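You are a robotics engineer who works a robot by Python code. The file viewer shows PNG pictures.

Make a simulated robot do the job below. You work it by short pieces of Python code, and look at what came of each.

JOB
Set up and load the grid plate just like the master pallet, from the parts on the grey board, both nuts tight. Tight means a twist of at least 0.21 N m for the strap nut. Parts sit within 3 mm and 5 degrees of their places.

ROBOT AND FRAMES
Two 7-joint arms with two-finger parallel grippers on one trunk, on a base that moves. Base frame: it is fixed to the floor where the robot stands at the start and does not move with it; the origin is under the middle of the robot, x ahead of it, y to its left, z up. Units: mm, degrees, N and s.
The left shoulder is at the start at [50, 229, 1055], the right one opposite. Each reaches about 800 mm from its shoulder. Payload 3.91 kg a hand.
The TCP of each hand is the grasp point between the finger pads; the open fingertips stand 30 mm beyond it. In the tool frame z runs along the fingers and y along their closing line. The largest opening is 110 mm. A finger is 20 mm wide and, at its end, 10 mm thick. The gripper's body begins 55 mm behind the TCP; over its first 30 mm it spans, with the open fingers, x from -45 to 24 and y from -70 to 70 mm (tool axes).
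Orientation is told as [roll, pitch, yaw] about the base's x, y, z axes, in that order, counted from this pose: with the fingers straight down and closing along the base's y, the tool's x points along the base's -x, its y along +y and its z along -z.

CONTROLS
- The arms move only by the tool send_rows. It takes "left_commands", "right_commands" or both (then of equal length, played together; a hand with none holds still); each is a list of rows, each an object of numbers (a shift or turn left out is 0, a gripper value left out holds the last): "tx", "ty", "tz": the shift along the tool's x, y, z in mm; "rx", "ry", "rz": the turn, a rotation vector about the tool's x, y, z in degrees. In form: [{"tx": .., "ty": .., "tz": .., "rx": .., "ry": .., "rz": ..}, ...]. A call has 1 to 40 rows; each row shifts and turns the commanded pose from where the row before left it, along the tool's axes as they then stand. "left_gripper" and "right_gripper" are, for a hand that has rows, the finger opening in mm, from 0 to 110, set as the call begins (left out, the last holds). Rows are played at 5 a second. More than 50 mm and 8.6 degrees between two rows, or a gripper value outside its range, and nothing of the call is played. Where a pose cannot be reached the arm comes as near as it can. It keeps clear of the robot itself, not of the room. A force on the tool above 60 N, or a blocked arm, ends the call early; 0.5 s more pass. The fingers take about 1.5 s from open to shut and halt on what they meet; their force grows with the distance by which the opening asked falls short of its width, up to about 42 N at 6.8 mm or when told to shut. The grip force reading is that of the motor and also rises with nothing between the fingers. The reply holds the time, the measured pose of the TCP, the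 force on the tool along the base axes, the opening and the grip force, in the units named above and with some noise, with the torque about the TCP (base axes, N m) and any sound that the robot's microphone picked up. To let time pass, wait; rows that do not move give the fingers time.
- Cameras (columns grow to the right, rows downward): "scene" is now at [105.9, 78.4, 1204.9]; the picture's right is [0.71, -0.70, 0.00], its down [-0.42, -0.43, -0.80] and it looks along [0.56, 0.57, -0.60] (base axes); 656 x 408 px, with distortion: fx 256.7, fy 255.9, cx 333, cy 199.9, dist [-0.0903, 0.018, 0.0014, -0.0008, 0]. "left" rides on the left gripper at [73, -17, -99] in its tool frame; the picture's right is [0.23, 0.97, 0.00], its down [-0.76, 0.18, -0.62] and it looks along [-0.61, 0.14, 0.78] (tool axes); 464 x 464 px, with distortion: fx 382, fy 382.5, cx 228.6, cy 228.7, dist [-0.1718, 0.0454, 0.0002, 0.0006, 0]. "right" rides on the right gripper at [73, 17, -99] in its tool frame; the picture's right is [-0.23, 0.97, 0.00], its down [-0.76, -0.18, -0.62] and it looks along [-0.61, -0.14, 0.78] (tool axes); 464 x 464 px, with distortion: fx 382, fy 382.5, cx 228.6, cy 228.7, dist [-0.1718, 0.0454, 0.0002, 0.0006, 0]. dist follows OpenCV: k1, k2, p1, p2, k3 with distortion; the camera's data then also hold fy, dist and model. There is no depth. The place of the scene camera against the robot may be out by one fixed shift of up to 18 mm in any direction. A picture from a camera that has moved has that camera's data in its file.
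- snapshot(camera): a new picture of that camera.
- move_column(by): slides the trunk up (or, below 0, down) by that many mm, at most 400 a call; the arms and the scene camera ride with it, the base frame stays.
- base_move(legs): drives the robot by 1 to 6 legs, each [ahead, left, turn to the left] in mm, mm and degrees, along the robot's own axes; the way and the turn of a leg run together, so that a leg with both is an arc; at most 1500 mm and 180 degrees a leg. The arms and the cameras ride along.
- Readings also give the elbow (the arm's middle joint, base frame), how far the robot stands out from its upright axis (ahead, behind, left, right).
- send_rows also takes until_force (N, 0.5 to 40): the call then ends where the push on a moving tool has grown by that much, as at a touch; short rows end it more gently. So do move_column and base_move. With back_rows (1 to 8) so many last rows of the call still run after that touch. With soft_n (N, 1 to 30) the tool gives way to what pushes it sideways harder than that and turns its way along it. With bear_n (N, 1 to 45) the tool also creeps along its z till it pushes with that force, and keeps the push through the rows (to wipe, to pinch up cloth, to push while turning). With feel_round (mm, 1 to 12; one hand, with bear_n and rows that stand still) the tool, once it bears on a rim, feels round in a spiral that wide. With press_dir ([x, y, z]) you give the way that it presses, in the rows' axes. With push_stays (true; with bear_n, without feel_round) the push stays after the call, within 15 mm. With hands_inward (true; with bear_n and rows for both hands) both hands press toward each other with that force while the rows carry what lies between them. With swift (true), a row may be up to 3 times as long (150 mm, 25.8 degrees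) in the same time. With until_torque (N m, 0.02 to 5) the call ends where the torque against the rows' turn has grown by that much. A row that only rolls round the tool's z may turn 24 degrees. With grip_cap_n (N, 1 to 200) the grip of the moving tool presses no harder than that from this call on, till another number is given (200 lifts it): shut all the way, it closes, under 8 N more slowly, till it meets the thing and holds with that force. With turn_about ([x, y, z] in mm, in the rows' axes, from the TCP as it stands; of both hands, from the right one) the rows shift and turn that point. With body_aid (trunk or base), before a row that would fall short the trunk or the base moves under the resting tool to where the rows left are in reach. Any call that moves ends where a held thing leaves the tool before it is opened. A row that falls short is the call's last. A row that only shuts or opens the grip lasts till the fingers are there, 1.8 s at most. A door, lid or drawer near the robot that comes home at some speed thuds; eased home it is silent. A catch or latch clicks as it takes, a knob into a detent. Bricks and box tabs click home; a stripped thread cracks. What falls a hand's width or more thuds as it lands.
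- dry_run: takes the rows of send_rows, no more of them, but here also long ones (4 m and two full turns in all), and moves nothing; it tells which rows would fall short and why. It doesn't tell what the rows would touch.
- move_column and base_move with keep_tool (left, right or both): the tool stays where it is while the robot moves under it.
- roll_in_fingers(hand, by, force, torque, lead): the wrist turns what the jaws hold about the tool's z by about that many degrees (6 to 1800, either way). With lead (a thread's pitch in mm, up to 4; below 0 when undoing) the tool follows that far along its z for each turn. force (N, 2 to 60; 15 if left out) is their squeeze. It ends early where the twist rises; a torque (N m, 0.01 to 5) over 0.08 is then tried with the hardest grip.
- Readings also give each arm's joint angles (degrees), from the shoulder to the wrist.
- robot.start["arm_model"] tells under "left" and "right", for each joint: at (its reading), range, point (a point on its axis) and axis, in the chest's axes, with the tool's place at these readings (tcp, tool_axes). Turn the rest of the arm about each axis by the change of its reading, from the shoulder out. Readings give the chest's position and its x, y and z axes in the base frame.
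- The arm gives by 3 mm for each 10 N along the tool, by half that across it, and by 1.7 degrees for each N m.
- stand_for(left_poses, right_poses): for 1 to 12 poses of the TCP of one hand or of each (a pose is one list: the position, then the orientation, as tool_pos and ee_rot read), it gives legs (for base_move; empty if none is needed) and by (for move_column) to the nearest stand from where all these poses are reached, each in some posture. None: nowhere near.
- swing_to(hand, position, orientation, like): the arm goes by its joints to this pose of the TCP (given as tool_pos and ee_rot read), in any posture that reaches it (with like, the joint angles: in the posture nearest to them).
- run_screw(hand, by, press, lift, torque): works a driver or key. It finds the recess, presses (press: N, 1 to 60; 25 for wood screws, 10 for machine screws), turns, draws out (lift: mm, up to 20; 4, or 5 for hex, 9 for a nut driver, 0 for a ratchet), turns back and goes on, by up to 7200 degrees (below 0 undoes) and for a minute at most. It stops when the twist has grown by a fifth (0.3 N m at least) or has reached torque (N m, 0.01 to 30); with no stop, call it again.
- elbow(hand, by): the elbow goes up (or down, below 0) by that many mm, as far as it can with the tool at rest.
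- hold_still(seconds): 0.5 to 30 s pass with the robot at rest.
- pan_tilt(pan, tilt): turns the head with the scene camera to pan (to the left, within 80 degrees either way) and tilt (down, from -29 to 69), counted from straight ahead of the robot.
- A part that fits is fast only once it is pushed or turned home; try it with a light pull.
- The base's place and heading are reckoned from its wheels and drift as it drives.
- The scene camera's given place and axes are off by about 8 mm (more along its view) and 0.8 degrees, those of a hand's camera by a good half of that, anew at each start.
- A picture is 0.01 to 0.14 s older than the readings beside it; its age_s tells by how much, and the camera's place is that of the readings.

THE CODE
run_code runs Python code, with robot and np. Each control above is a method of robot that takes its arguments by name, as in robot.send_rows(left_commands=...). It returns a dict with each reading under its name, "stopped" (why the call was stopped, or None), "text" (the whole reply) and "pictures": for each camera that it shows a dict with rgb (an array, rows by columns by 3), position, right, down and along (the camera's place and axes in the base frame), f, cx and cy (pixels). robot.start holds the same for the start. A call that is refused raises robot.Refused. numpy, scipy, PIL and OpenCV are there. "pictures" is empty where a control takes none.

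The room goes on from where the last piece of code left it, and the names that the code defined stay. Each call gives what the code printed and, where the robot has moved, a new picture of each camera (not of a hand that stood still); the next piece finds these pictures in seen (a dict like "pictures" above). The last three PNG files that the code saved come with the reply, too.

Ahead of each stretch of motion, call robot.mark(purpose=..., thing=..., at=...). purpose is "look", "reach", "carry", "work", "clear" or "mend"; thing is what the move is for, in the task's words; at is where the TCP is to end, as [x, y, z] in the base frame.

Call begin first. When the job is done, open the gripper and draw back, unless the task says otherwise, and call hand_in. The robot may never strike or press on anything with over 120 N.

Request:
begin()

```text
The code runs in /workdir/runs/start0.
clock: 0.0
left_tool_pos: [313.0, 429.2, 975.9]
left_ee_rot: [0.0, 0.0, 0.0]
left_force: [0.2, 0.2, -0.9]
left_wrist_torque: [-0.01, 0.0, -0.01]
left_opening: 110.2
left_finger_force: 0.0
left_joint angles: [-8.0, 84.7, 33.8, 118.0, 97.9, -115.2, 27.8]
left_elbow: [63.2, 538.4, 1033.7]
right_tool_pos: [479.9, 25.0, 985.8]
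right_ee_rot: [0.1, 0.0, 0.0]
right_force: [0.8, -0.7, -0.4]
right_wrist_torque: [0.01, -0.03, 0.0]
right_opening: 109.9
right_finger_force: 0.1
right_joint angles: [94.0, 4.4, -72.6, 73.0, -91.3, 108.1, -110.9]
right_elbow: [359.2, -234.4, 1084.4]
trunk travel left (down, up): [-275.0, 228.0]
robot x, y, heading: [-0.6, -1.9, 0.1]
stands out: [525.0, 295.0, 600.0, 301.0]
chest position: [-0.1, -0.1, 1054.9]
chest axes: [[1.0, 0.0, 0.0], [0.0, 1.0, 0.0], [0.0, 0.0, 1.0]]
head pan, tilt: [45.6, 37.0]
at 0 s; pictures: scene, right, left
```

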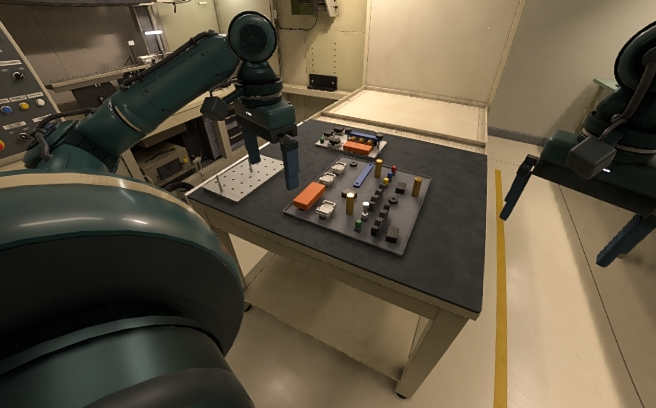

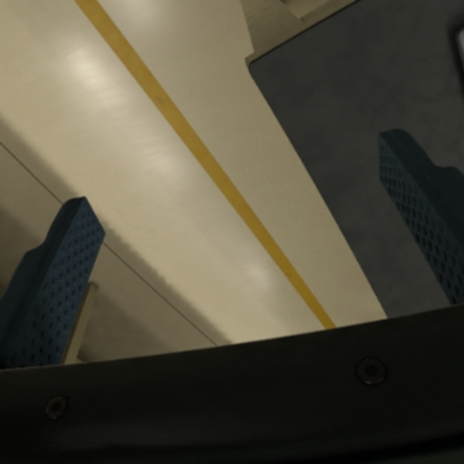

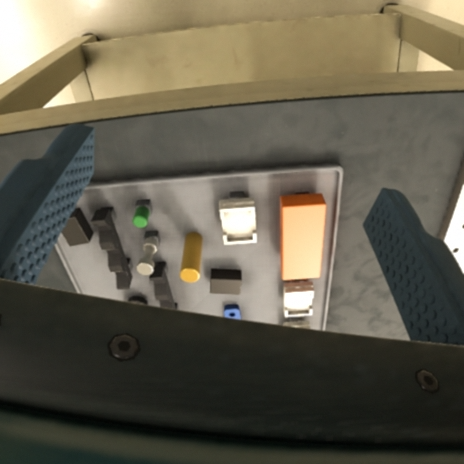

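```python
import numpy as np, cv2, json
from PIL import Image
s=robot.start
print(s.keys())
for k,v in s.items():
    if k not in('pictures','text'): print(k,v)
for c,p in s['pictures'].items():
    print(c,{k:v for k,v in p.items() if k!='rgb'})
def save(img,name,box=None,scale=1):
    im=Image.fromarray(img)
    if box: im=im.crop(box)
    im=im.resize((int(im.width*scale),int(im.height*scale)),Image.BICUBIC)
    im.save(name)
save(s['pictures']['scene']['rgb'],'a.png',(180,100,500,300),4.5)
save(s['pictures']['left']['rgb'],'b.png',None,2.5)
import os; print(os.getcwd(), os.listdir('.'))
```

```text
dict_keys(['stopped', 'text', 'clock', 'left_tool_pos', 'left_ee_rot', 'left_force', 'left_wrist_torque', 'left_opening', 'left_finger_force', 'left_joint angles', 'left_elbow', 'right_tool_pos', 'right_ee_rot', 'right_force', 'right_wrist_torque', 'right_opening', 'right_finger_force', 'right_joint angles', 'right_elbow', 'trunk travel left (down, up)', 'robot x, y, heading', 'stands out', 'chest position', 'chest axes', 'head pan, tilt', 'pictures', 'arm_model'])
stopped None
clock 0.0
left_tool_pos [313.0, 429.2, 975.9]
left_ee_rot [0.0, 0.0, 0.0]
left_force [0.2, 0.2, -0.9]
left_wrist_torque [-0.01, 0.0, -0.01]
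left_opening 110.2
left_finger_force 0.0
left_joint angles [-8.0, 84.7, 33.8, 118.0, 97.9, -115.2, 27.8]
left_elbow [63.2, 538.4, 1033.7]
right_tool_pos [479.9, 25.0, 985.8]
right_ee_rot [0.1, 0.0, 0.0]
right_force [0.8, -0.7, -0.4]
right_wrist_torque [0.01, -0.03, 0.0]
right_opening 109.9
right_finger_force 0.1
right_joint angles [94.0, 4.4, -72.6, 73.0, -91.3, 108.1, -110.9]
right_elbow [359.2, -234.4, 1084.4]
trunk travel left (down, up) [-275.0, 228.0]
robot x, y, heading [-0.6, -1.9, 0.1]
stands out [525.0, 295.0, 600.0, 301.0]
chest position [-0.1, -0.1, 1054.9]
chest axes [[1.0, 0.0, 0.0], [0.0, 1.0, 0.0], [0.0, 0.0, 1.0]]
head pan, tilt [45.6, 37.0]
arm_model {'left': {'at': [-8.01, 84.73, 33.84, 118.04, 97.86, -115.17, 27.84], 'range': [[-66.0, 170.0], [-23.0, 147.0], [-147.0, 147.0], [2.0, 144.0], [-164.0, 164.0], [-115.0, 115.0], [-172.0, 172.0]], 'point': [[50.0, 164.6, 0.0], [50.0, 229.0, 0.0], [48.8, 321.6, -8.5], [64.0, 538.7, -19.5], [149.1, 516.2, 23.8], [312.3, 429.9, 110.5], [312.3, 429.9, 55.5]], 'axis': [[0.0, -1.0, 0.0], [0.9903, 0.0, -0.1393], [0.0128, -0.9958, 0.091], [0.4363, -0.0763, -0.8966], [-0.8001, 0.4229, -0.4254], [-0.4675, -0.884, 0.0004], [0.0001, 0.0004, 1.0]], 'slides': [False, False, False, False, False, False, False], 'tcp': [312.3, 429.8, -79.5], 'tool_axes': [[-1.0, 0.0005, 0.0001], [0.0005, 1.0, -0.0004], [-0.0001, -0.0004, -1.0]]}, 'right': {'at': [94.03, 4.36, -72.59, 73.03, -91.3, 108.11, -110.91], 'range': [[-66.0, 170.0], [-23.0, 147.0], [-147.0, 147.0], [2.0, 144.0], [-164.0, 164.0], [-115.0, 115.0], [-172.0, 172.0]], 'point': [[50.0, -164.6, 0.0], [50.0, -229.0, 0.0], [142.5, -236.1, 6.5], [359.4, -233.5, 27.8], [410.7, -155.3, 57.2], [479.9, 25.8, 120.6], [479.9, 25.8, 65.6]], 'axis': [[0.0, -1.0, 0.0], [0.0703, 0.0, -0.9975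], [0.9946, -0.076, 0.0701], [-0.0898, -0.2984, 0.9502], [0.3393, 0.8878, 0.3108], [-0.9341, 0.357, 0.0], [0.0, 0.0, -1.0]], 'slides': [False, False, False, False, False, False, False], 'tcp': [479.9, 25.8, -69.4], 'tool_axes': [[-1.0, 0.0001, 0.0], [0.0001, 1.0, 0.0], [0.0, 0.0, -1.0]]}}
scene {'position': array([ 105.9,   78.4, 1204.9]), 'right': array([ 0.715 , -0.6992,  0.    ]), 'down': array([-0.4212, -0.4307, -0.7982]), 'along': array([ 0.5581,  0.5707, -0.6024]), 'f': 256.7, 'cx': 333.0, 'cy': 199.9, 'fy': 255.9, 'dist': array([-0.0903,  0.018 ,  0.0014, -0.0008,  0.    ]), 'model': 'radial', 'age_s': 0.036}
right {'position': array([ 407.7,   42.9, 1083.4]), 'right': array([0.227 , 0.9739, 0.0015]), 'down': array([ 0.7612, -0.1785,  0.6236]), 'along': array([ 0.6076, -0.1403, -0.7818]), 'f': 382.0, 'cx': 228.6, 'cy': 228.7, 'fy': 382.5, 'dist': array([-0.1718,  0.0454,  0.0002,  0.0006,  0.    ]), 'model': 'radial', 'age_s': 0.037}
left {'position': array([ 238.8,  412. , 1074.6]), 'right': array([-0.2254,  0.9743, -0.0014]), 'down': array([0.7624, 0.1773, 0.6224]), 'along': array([ 0.6066,  0.1392, -0.7827]), 'f': 382.0, 'cx': 228.6, 'cy': 228.7, 'fy': 382.5, 'dist': array([-0.1718,  0.0454,  0.0002,  0.0006,  0.    ]), 'model': 'radial', 'age_s': 0.046}
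/workdir/runs/start0 ['now.json', '.link', '.new', 'a.png', '.mark', '.shown', 'printed.txt', 'pics', 'b.png']
at 0 s; pictures: a.png, b.png
```

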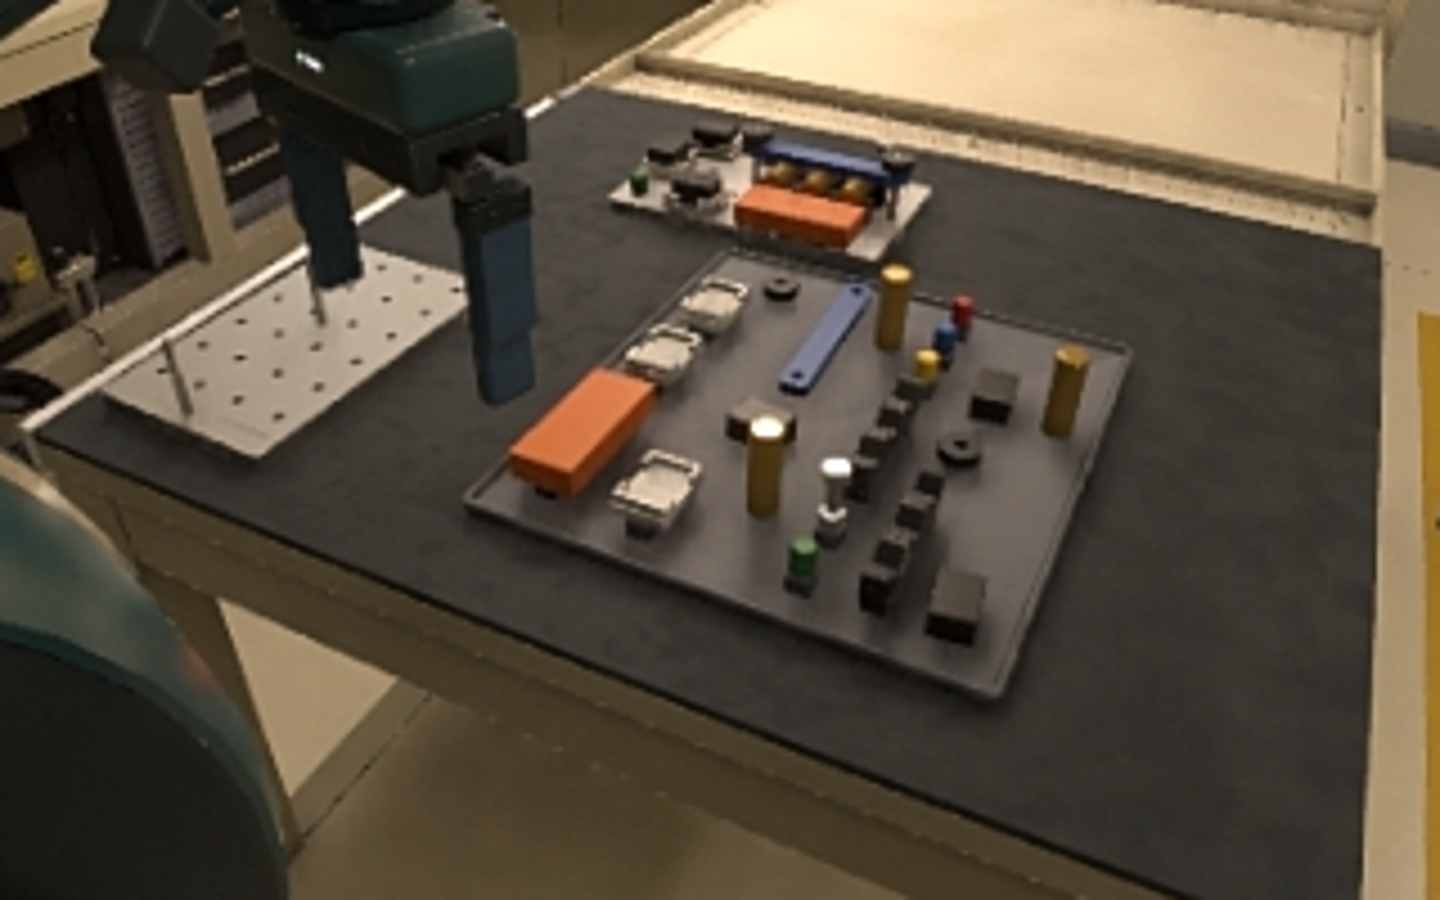

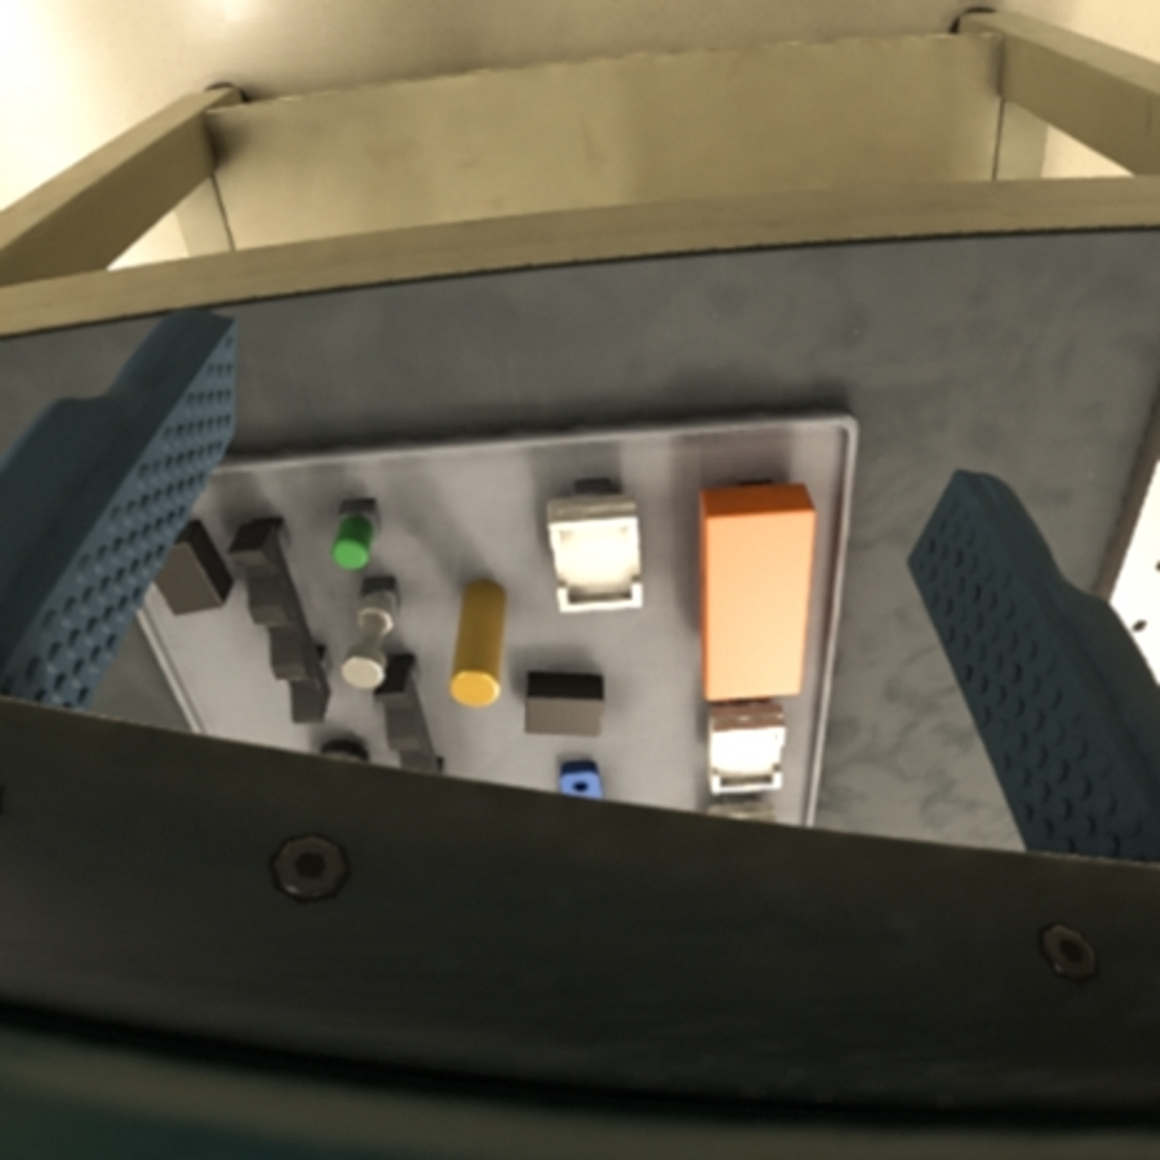

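```python
from scipy.spatial.transform import Rotation as Rot
from scipy.optimize import least_squares
def camK(p): return np.array([[p['f'],0,p['cx']],[0,p.get('fy',p['f']),p['cy']],[0,0,1.]])
def camR(p): # columns = cam axes in base
    M=np.array([p['right'],p['down'],p['along']],float).T
    u,_,vt=np.linalg.svd(M); return u@vt
def ray(p,uv):
    uv=np.array(uv,float).reshape(-1,1,2)
    n=cv2.undistortPointsIter(uv,camK(p),np.array(p['dist'],float),None,None,(3,100,1e-9)).reshape(-1,2)
    d=np.c_[n,np.ones(len(n))]@camR(p).T
    return d/np.linalg.norm(d,axis=1,keepdims=True)
def onz(p,uv,z):
    d=ray(p,uv); o=np.array(p['position'],float)
    r=o+d*((z-o[2])/d[:,2])[:,None]
    return r[0] if np.ndim(uv)==1 else r
def proj(p,X):
    X=np.array(X,float); one=X.ndim==1
    c=(X.reshape(-1,3)-p['position'])@camR(p)
    x=c[:,0]/c[:,2]; y=c[:,1]/c[:,2]
    k1,k2,p1,p2,k3=p['dist']; r2=x*x+y*y
    f=1+k1*r2+k2*r2*r2+k3*r2**3
    xd=x*f+2*p1*x*y+p2*(r2+2*x*x); yd=y*f+p1*(r2+2*y*y)+2*p2*x*y
    r=np.c_[xd*p['f']+p['cx'],yd*p.get('fy',p['f'])+p['cy']]
    r[c[:,2]<=0]=-1e4
    return r[0] if one else r
def tri(obs):
    A=np.zeros((3,3)); b=np.zeros(3)
    for p,uv in obs:
        d=ray(p,uv)[0]; M=np.eye(3)-np.outer(d,d); A+=M; b+=M@np.array(p['position'],float)
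    X=np.linalg.solve(A,b)
    return X,[np.round(proj(p,X)-np.array(uv),1) for p,uv in obs]
S0=s['pictures']['scene']; L0=s['pictures']['left']
def sp(x,y): return (180+(x+.5)/4.5-.5,100+(y+.5)/4.5-.5)
def lp(x,y): return ((x+.5)/2.5-.5,(y+.5)/2.5-.5)
for n,a,b in [('boardcorner',(468,497),(852,420)),('brasstop',(767,427),(476,686)),('greentop',(803,545),(350,553)),('whitetop',(836,467),(364,671)),('straphole',(796,376),(581,787)),('orange c',(511,452),(815,512)),('orange c2',(573,474),(706,517))]:
    print(n,tri([(S0,sp(*a)),(L0,lp(*b))]))
```

```text
boardcorner (array([381.88106707, 549.91056358, 770.57971714]), [array([-0.1,  0.1]), array([-0.1,  0.3])])
brasstop (array([513.82718183, 435.18155891, 810.2074675 ]), [array([-0.9,  1.4]), array([-0.9,  4.3])])
greentop (array([482.68500038, 376.70303183, 777.45736247]), [array([-0.6,  0.8]), array([-0.7,  2.5])])
whitetop (array([523.78512898, 390.02632132, 801.386218  ]), [array([-0.7,  1.2]), array([-0.7,  3.3])])
straphole (array([622.04583266, 504.33160369, 763.41508435]), [array([-0.6,  1.2]), array([-0.4,  3.2])])
orange c (array([409.68459923, 540.95953437, 794.14701622]), [array([-0.1,  0.1]), array([-0.2,  0.5])])
orange c2 (array([426.07500468, 505.0479448 , 787.91933225]), [array([-0.4,  0.4]), array([-0.5,  1.4])])
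at 0 s; pictures: none, as the robot has not moved
```

```python
def ortho(p,z,x0,x1,y0,y1,res=1.0,img=None,grid=50):
    # top view: up = +x, left = +y
    xs=np.arange(x1,x0,-res); ys=np.arange(y1,y0,-res)
    XX,YY=np.meshgrid(xs,ys,indexing='ij')
    uv=proj(p,np.c_[XX.ravel(),YY.ravel(),np.full(XX.size,z)]).astype(np.float32)
    o=cv2.remap(p['rgb'] if img is None else img,uv[:,0].reshape(XX.shape),uv[:,1].reshape(XX.shape),cv2.INTER_CUBIC)
    o=np.ascontiguousarray(o)
    if grid:
        for x in np.arange(np.ceil(x0/grid)*grid,x1,grid):
            r=int((x1-x)/res); cv2.line(o,(0,r),(12,r),(0,255,255),1); cv2.putText(o,str(int(x)),(14,r+4),0,.4,(0,255,255),1)
        for y in np.arange(np.ceil(y0/grid)*grid,y1,grid):
            c=int((y1-y)/res); cv2.line(o,(c,0),(c,12),(0,255,255),1); cv2.putText(o,str(int(y)),(c-12,24),0,.4,(0,255,255),1)
    return o
def avg(cam,n=6):
    ps=[robot.snapshot(camera=cam)['pictures'][cam] for i in range(n)]
    p=dict(ps[-1]); p['rgb']=np.mean([q['rgb'].astype(float) for q in ps],0).round().astype(np.uint8)
    for k in('position','right','down','along'): p[k]=np.mean([q[k] for q in ps],0)
    return p
S0=avg('scene',8)
save(ortho(S0,755,150,1250,0,1200,1.0),'a.png')
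save(S0['rgb'],'b.png',(300,115,400,170),14)
save(S0['rgb'],'c.png',(275,150,440,265),8)
```

```text
at 0 s; pictures: a.png, b.png, c.png
```

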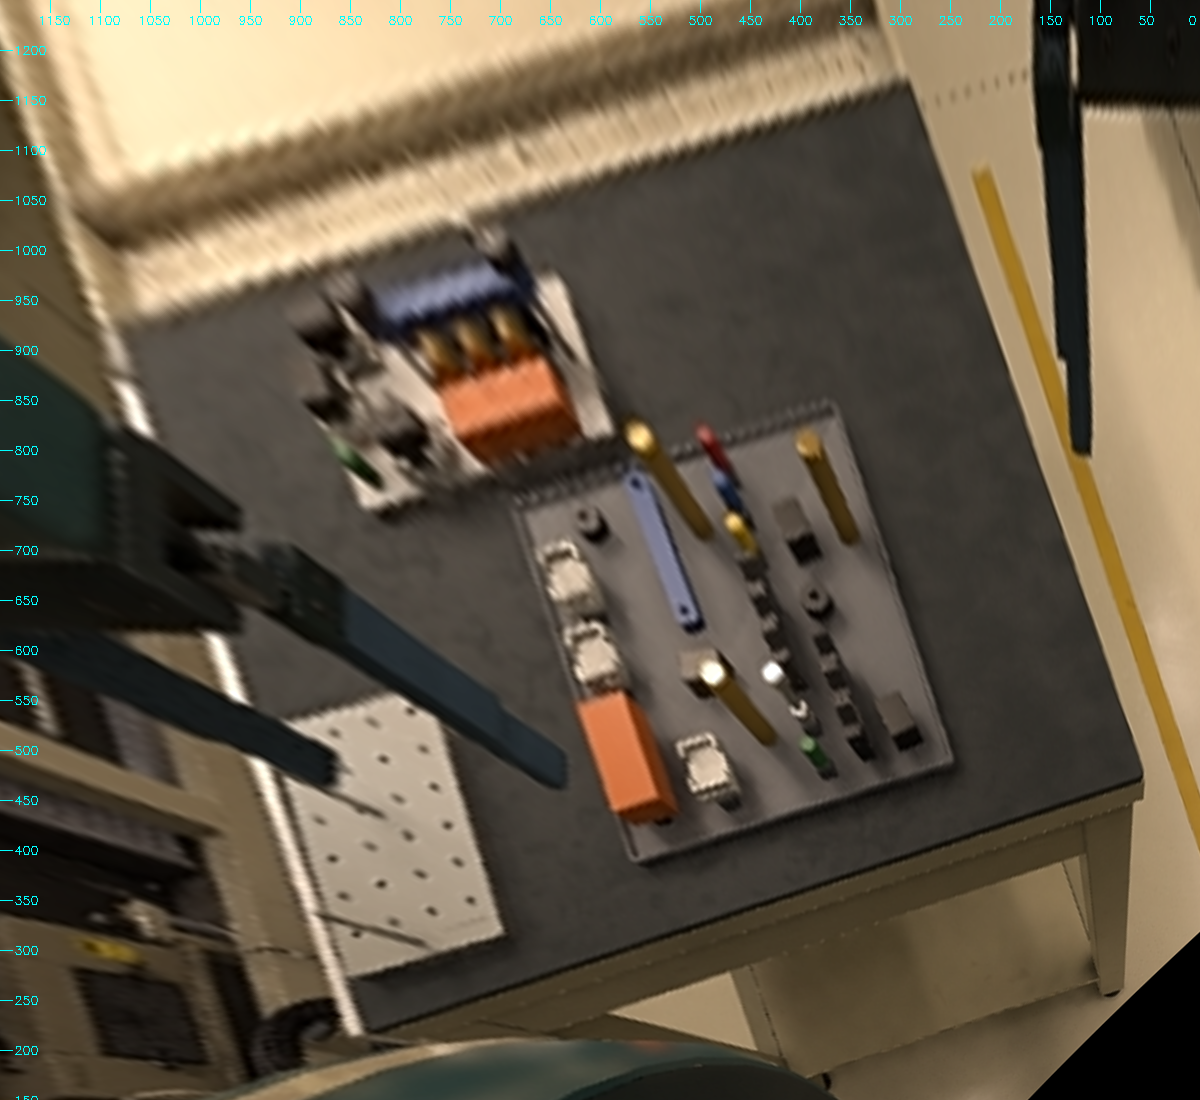

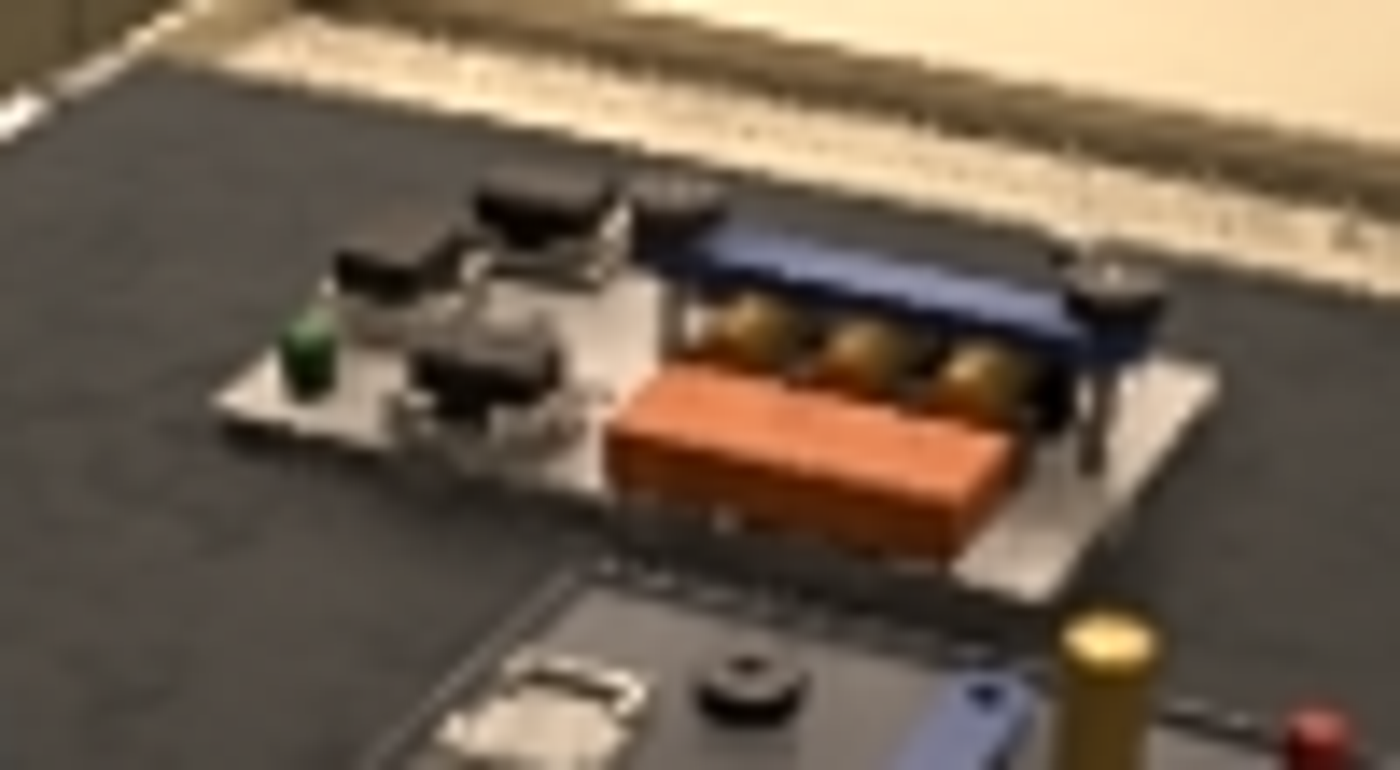

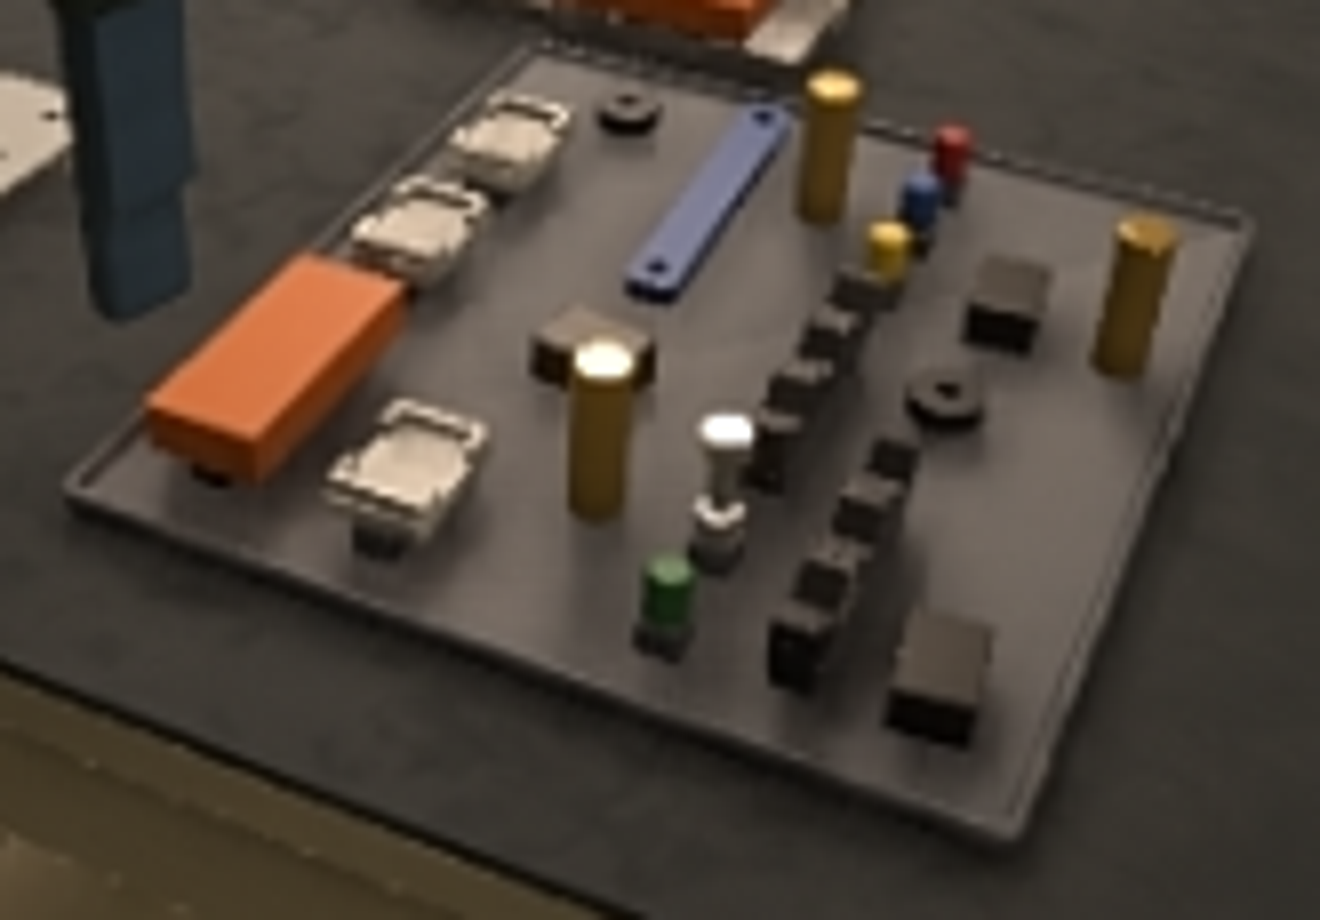

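```python
save(S0['rgb'],'a.png',(150,130,560,408),3.4)
R0=avg('right',4); L0=avg('left',4)
print('foot',onz(S0,(402,397),0),onz(S0,(247,308),0))
print('L feet',onz(L0,(90,38),0),onz(L0,(391,8),0))
print('R corner', tri([(S0,(481,312)),(R0,(249,64))]))
for z in (750,770): print(z,onz(S0,[(481,312),(187,195),(486,154),(310,119)],z), onz(L0,[(1,134),(232,103),(462,91)],z))
for P in [[720,610,790,0,0,18],[800,390,790,0,0,18]]:
    try: print(robot.stand_for(left_poses=[P,[350,800,790,0,0,18]]))
    except Exception as e: print(e)
```

```text
foot [509.02181849  98.18298976   0.        ] [272.0856192  872.23585252   0.        ]
L feet [515.27795161  89.33511651   0.        ] [256.00493123 850.97122952   0.        ]
R corner (array([504.70976348,  47.03604309, 719.96240545]), [array([3. , 2.2]), array([ 7.1, -1. ])])
750 [[ 480.57131628   55.18742887  750.        ]
 [ 221.08958971  845.2021892   750.        ]
 [1188.54312674  297.64722807  750.        ]
 [ 928.61092479 1089.18180803  750.        ]] [[426.33726741 228.82374109 750.        ]
 [353.16186994 441.01371299 750.        ]
 [287.84880105 639.27854499 750.        ]]
770 [[ 464.09862706   56.20798596  770.        ]
 [ 216.02519798  811.48918901  770.        ]
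 [1140.94395652  288.00786874  770.        ]
 [ 892.43985753 1044.74207147  770.        ]] [[414.78229098 240.11001705 770.        ]
 [346.11554401 439.22605353 770.        ]
 [284.82669378 625.27493778 770.        ]]
{'stopped': None, 'text': 'legs: [[75.0, 300.0, 0.0], [0.0, 0.0, -30.0]]\nby: 0.0', 'legs': [[75.0, 300.0, 0.0], [0.0, 0.0, -30.0]], 'by': 0.0, 'pictures': {}}
{'stopped': None, 'text': 'legs: [[75.0, 300.0, 0.0], [0.0, 0.0, -60.0]]\nby: 0.0', 'legs': [[75.0, 300.0, 0.0], [0.0, 0.0, -60.0]], 'by': 0.0, 'pictures': {}}
at 0 s; pictures: scene, a.png
```

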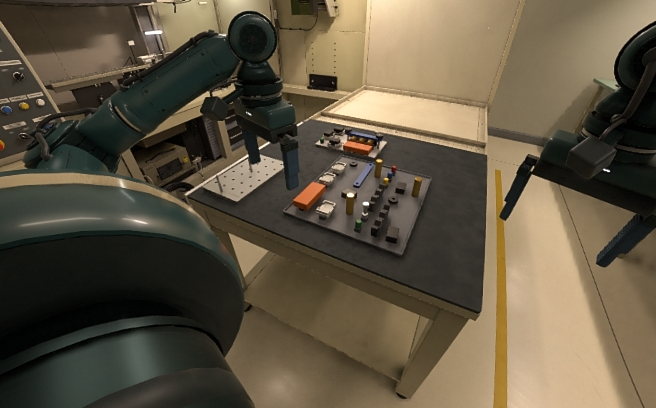

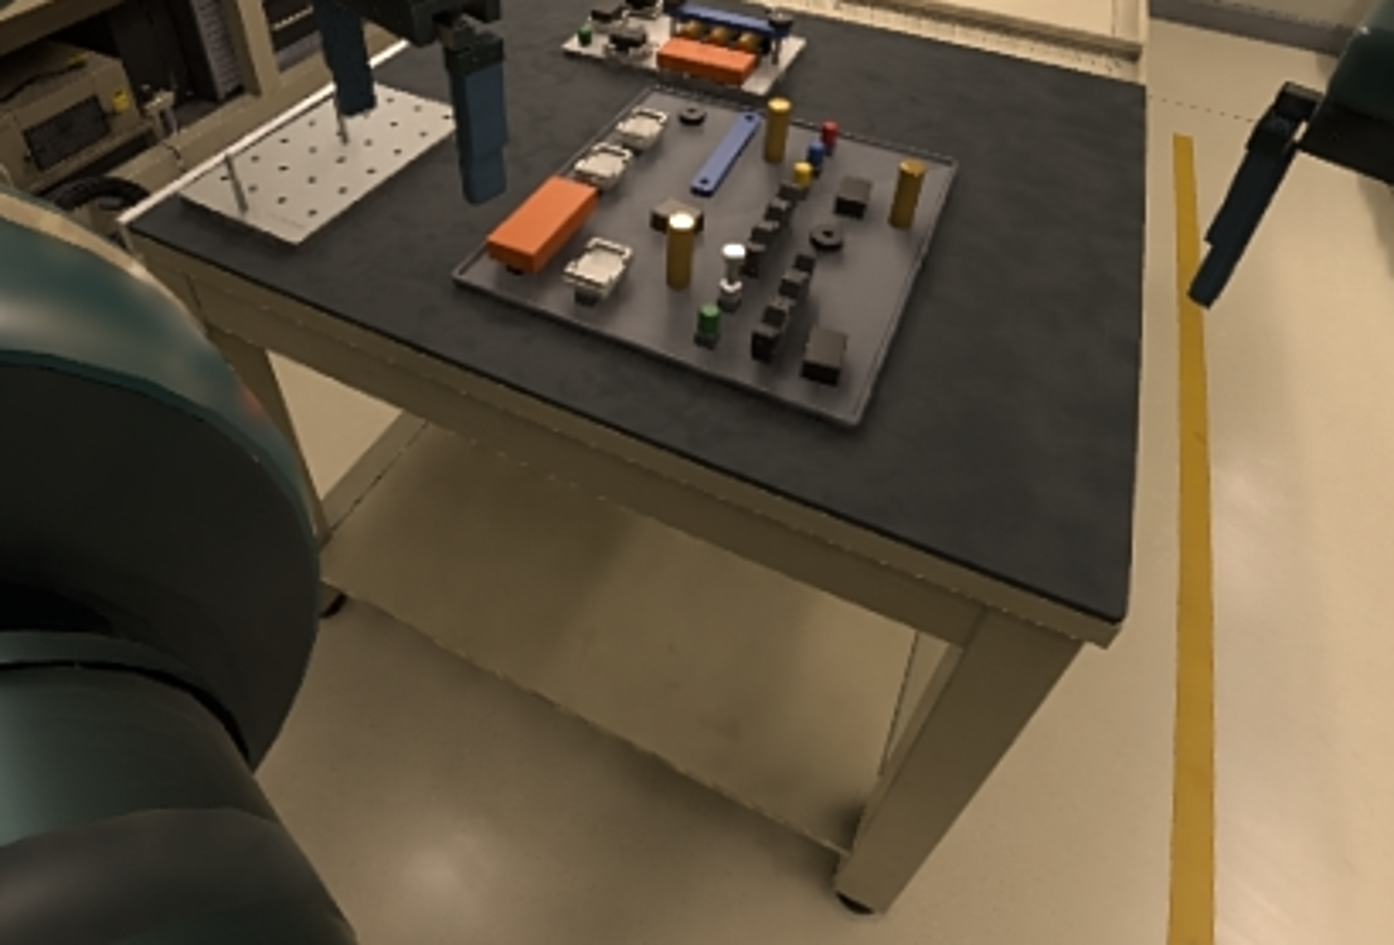

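```python
th=np.radians(18.6); U=np.array([np.cos(th),np.sin(th),0]); V=np.array([-np.sin(th),np.cos(th),0])
def T2B(u,v,z): return U*u+V*v+np.array([0,0,z])
def B2T(p): p=np.array(p,float); return np.array([p@U,p@V,p[2]])
for name,pts in [('all',[(890,345),(790,100),(600,130),(590,370),(530,690),(750,580),(750,690)]),('far',[(950,345)]),('far2',[(1000,345)]),('far3',[(900,0)]),('far4',[(900,700)]),('f5',[(820,100)])]:
    P=[list(T2B(u,v,790))+[0,0,18.6] for u,v in pts]
    for hand in('left_poses','right_poses'):
        r=robot.stand_for(**{hand:[[float(x) for x in p] for p in P]})
        l=r.get('legs')
        print(name,hand,r['text'].replace('\n',' '), B2T([l[0][0],l[0][1],0]).round() if l else None)
```

```text
all left_poses legs: [[75.0, 300.0, 0.0], [0.0, 0.0, -30.0]] by: 0.0 [167. 260.   0.]
all right_poses legs: [[0.0, 450.0, 0.0], [0.0, 0.0, 90.0]] by: 0.0 [144. 426.   0.]
far left_poses legs: [[75.0, 300.0, 0.0], [0.0, 0.0, -60.0]] by: 0.0 [167. 260.   0.]
far right_poses legs: [[75.0, 300.0, 0.0], [0.0, 0.0, 90.0]] by: 0.0 [167. 260.   0.]
far2 left_poses legs: [[900.0, -150.0, 0.0], [0.0, 0.0, 15.0]] by: 0.0 [ 805. -429.    0.]
far2 right_poses legs: None by: None None
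far3 left_poses legs: [[525.0, -300.0, 0.0]] by: 0.0 [ 402. -452.    0.]
far3 right_poses legs: [[150.0, 75.0, 0.0], [0.0, 0.0, 90.0]] by: 0.0 [166.  23.   0.]
far4 left_poses legs: [[0.0, 525.0, 0.0], [0.0, 0.0, -30.0]] by: 0.0 [167. 498.   0.]
far4 right_poses legs: [[150.0, 1200.0, 0.0]] by: 0.0 [ 525. 1089.    0.]
f5 left_poses legs: [[150.0, 0.0, 0.0], [0.0, 0.0, -30.0]] by: 0.0 [142. -48.   0.]
f5 right_poses legs: [[75.0, 300.0, 0.0], [0.0, 0.0, 60.0]] by: 0.0 [167. 260.   0.]
at 0 s; pictures: scene
```

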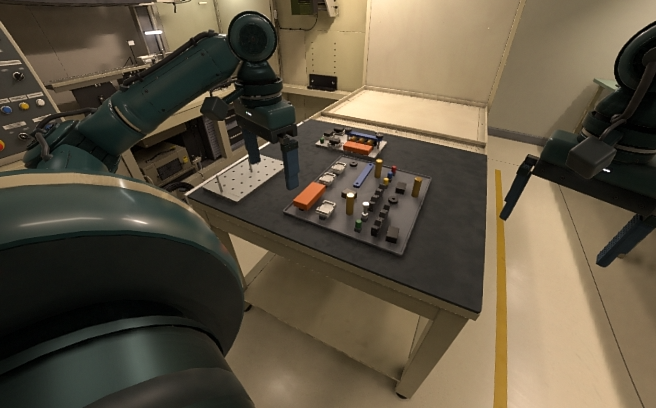

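```python
t=np.radians(-30)
Vm=np.array([[np.sin(t)/t,-(1-np.cos(t))/t],[(1-np.cos(t))/t,np.sin(t)/t]])
d=T2B(152,265,0)[:2]-np.array([-0.6,-1.9])
al=np.linalg.solve(Vm,d); print(al)
robot.mark(purpose='reach',thing='parts on the grey board',at=[545,515,976])
r=robot.base_move(legs=[[float(al[0]),float(al[1]),-30.0]])
print(r['text'])
```

```text
[-20.18673992 310.36339353]
clock: 3.3
left_tool_pos: [539.2, 526.7, 976.0]
left_ee_rot: [0.0, 0.0, -28.8]
left_force: [-0.1, -0.4, 0.0]
left_wrist_torque: [-0.04, -0.03, 0.0]
left_opening: 110.2
left_finger_force: 0.0
left_joint angles: [-8.0, 84.7, 33.8, 118.0, 97.9, -115.2, 27.8]
left_elbow: [374.3, 740.2, 1034.6]
right_tool_pos: [492.3, 91.1, 985.8]
right_ee_rot: [-0.1, 0.0, -28.7]
right_force: [0.4, 0.5, -0.2]
right_wrist_torque: [0.02, -0.02, 0.0]
right_opening: 109.9
right_finger_force: 0.0
right_joint angles: [94.0, 4.4, -72.6, 73.0, -91.3, 108.1, -110.9]
right_elbow: [260.5, -80.4, 1082.1]
trunk travel left (down, up): [-275.0, 228.0]
robot x, y, heading: [60.6, 296.2, -29.1]
stands out: [525.0, 295.0, 600.0, 301.0]
chest position: [58.2, 299.5, 1054.6]
chest axes: [[0.8764, -0.4816, 0.0003], [0.4816, 0.8764, 0.0001], [-0.0003, 0.0, 1.0]]
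head pan, tilt: [45.6, 37.0]
at 3 s; pictures: scene, right, left
```

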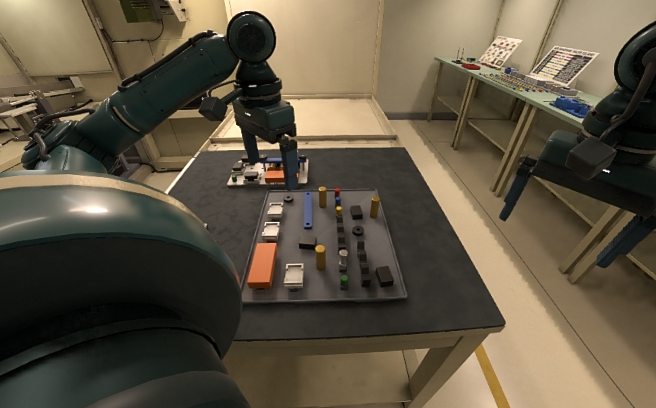

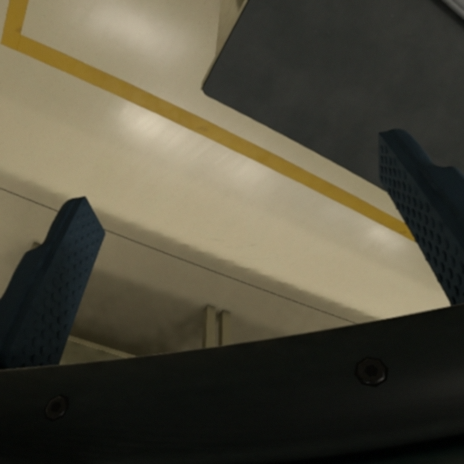

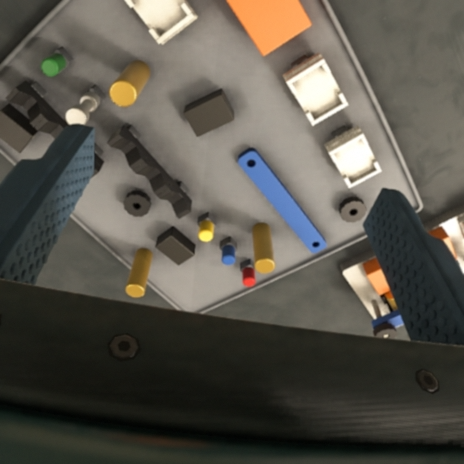

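```python
def snap(cam='left',n=5):
    rs=[robot.snapshot(camera=cam) for i in range(n)]
    ps=[r['pictures'][cam] for r in rs]
    p=dict(ps[-1]); p['rgb']=np.mean([q['rgb'].astype(float) for q in ps],0).round().astype(np.uint8)
    for k in('position','right','down','along'): p[k]=np.mean([q[k] for q in ps],0)
    p['spread']=np.std([q['position'] for q in ps],0)
    p['r']={k:v for k,v in rs[-1].items() if k!='pictures'}
    return p
S1=snap('scene',8); L1=snap('left',8)
print(L1['r'], L1['spread'], {k:v for k,v in L1.items() if k not in('rgb','r')})
save(L1['rgb'],'a.png',(0,0,464,345),3.2)
save(S1['rgb'],'b.png',(220,145,420,310),7)
```

```text
{'stopped': None, 'text': 'taken', 'taken': ''} [5.68434189e-14 0.00000000e+00 2.27373675e-13] {'position': array([ 465.1,  546. , 1076.1]), 'right': array([ 2.708e-01,  9.626e-01, -7.000e-04]), 'down': array([ 0.7538, -0.2116,  0.6222]), 'along': array([ 0.5988, -0.169 , -0.7828]), 'f': 382.0, 'cx': 228.6, 'cy': 228.7, 'fy': 382.5, 'dist': array([-0.1718,  0.0454,  0.0002,  0.0006,  0.    ]), 'model': 'radial', 'age_s': 0.032, 'spread': array([5.68434189e-14, 0.00000000e+00, 2.27373675e-13])}
at 3 s; pictures: a.png, b.png
```

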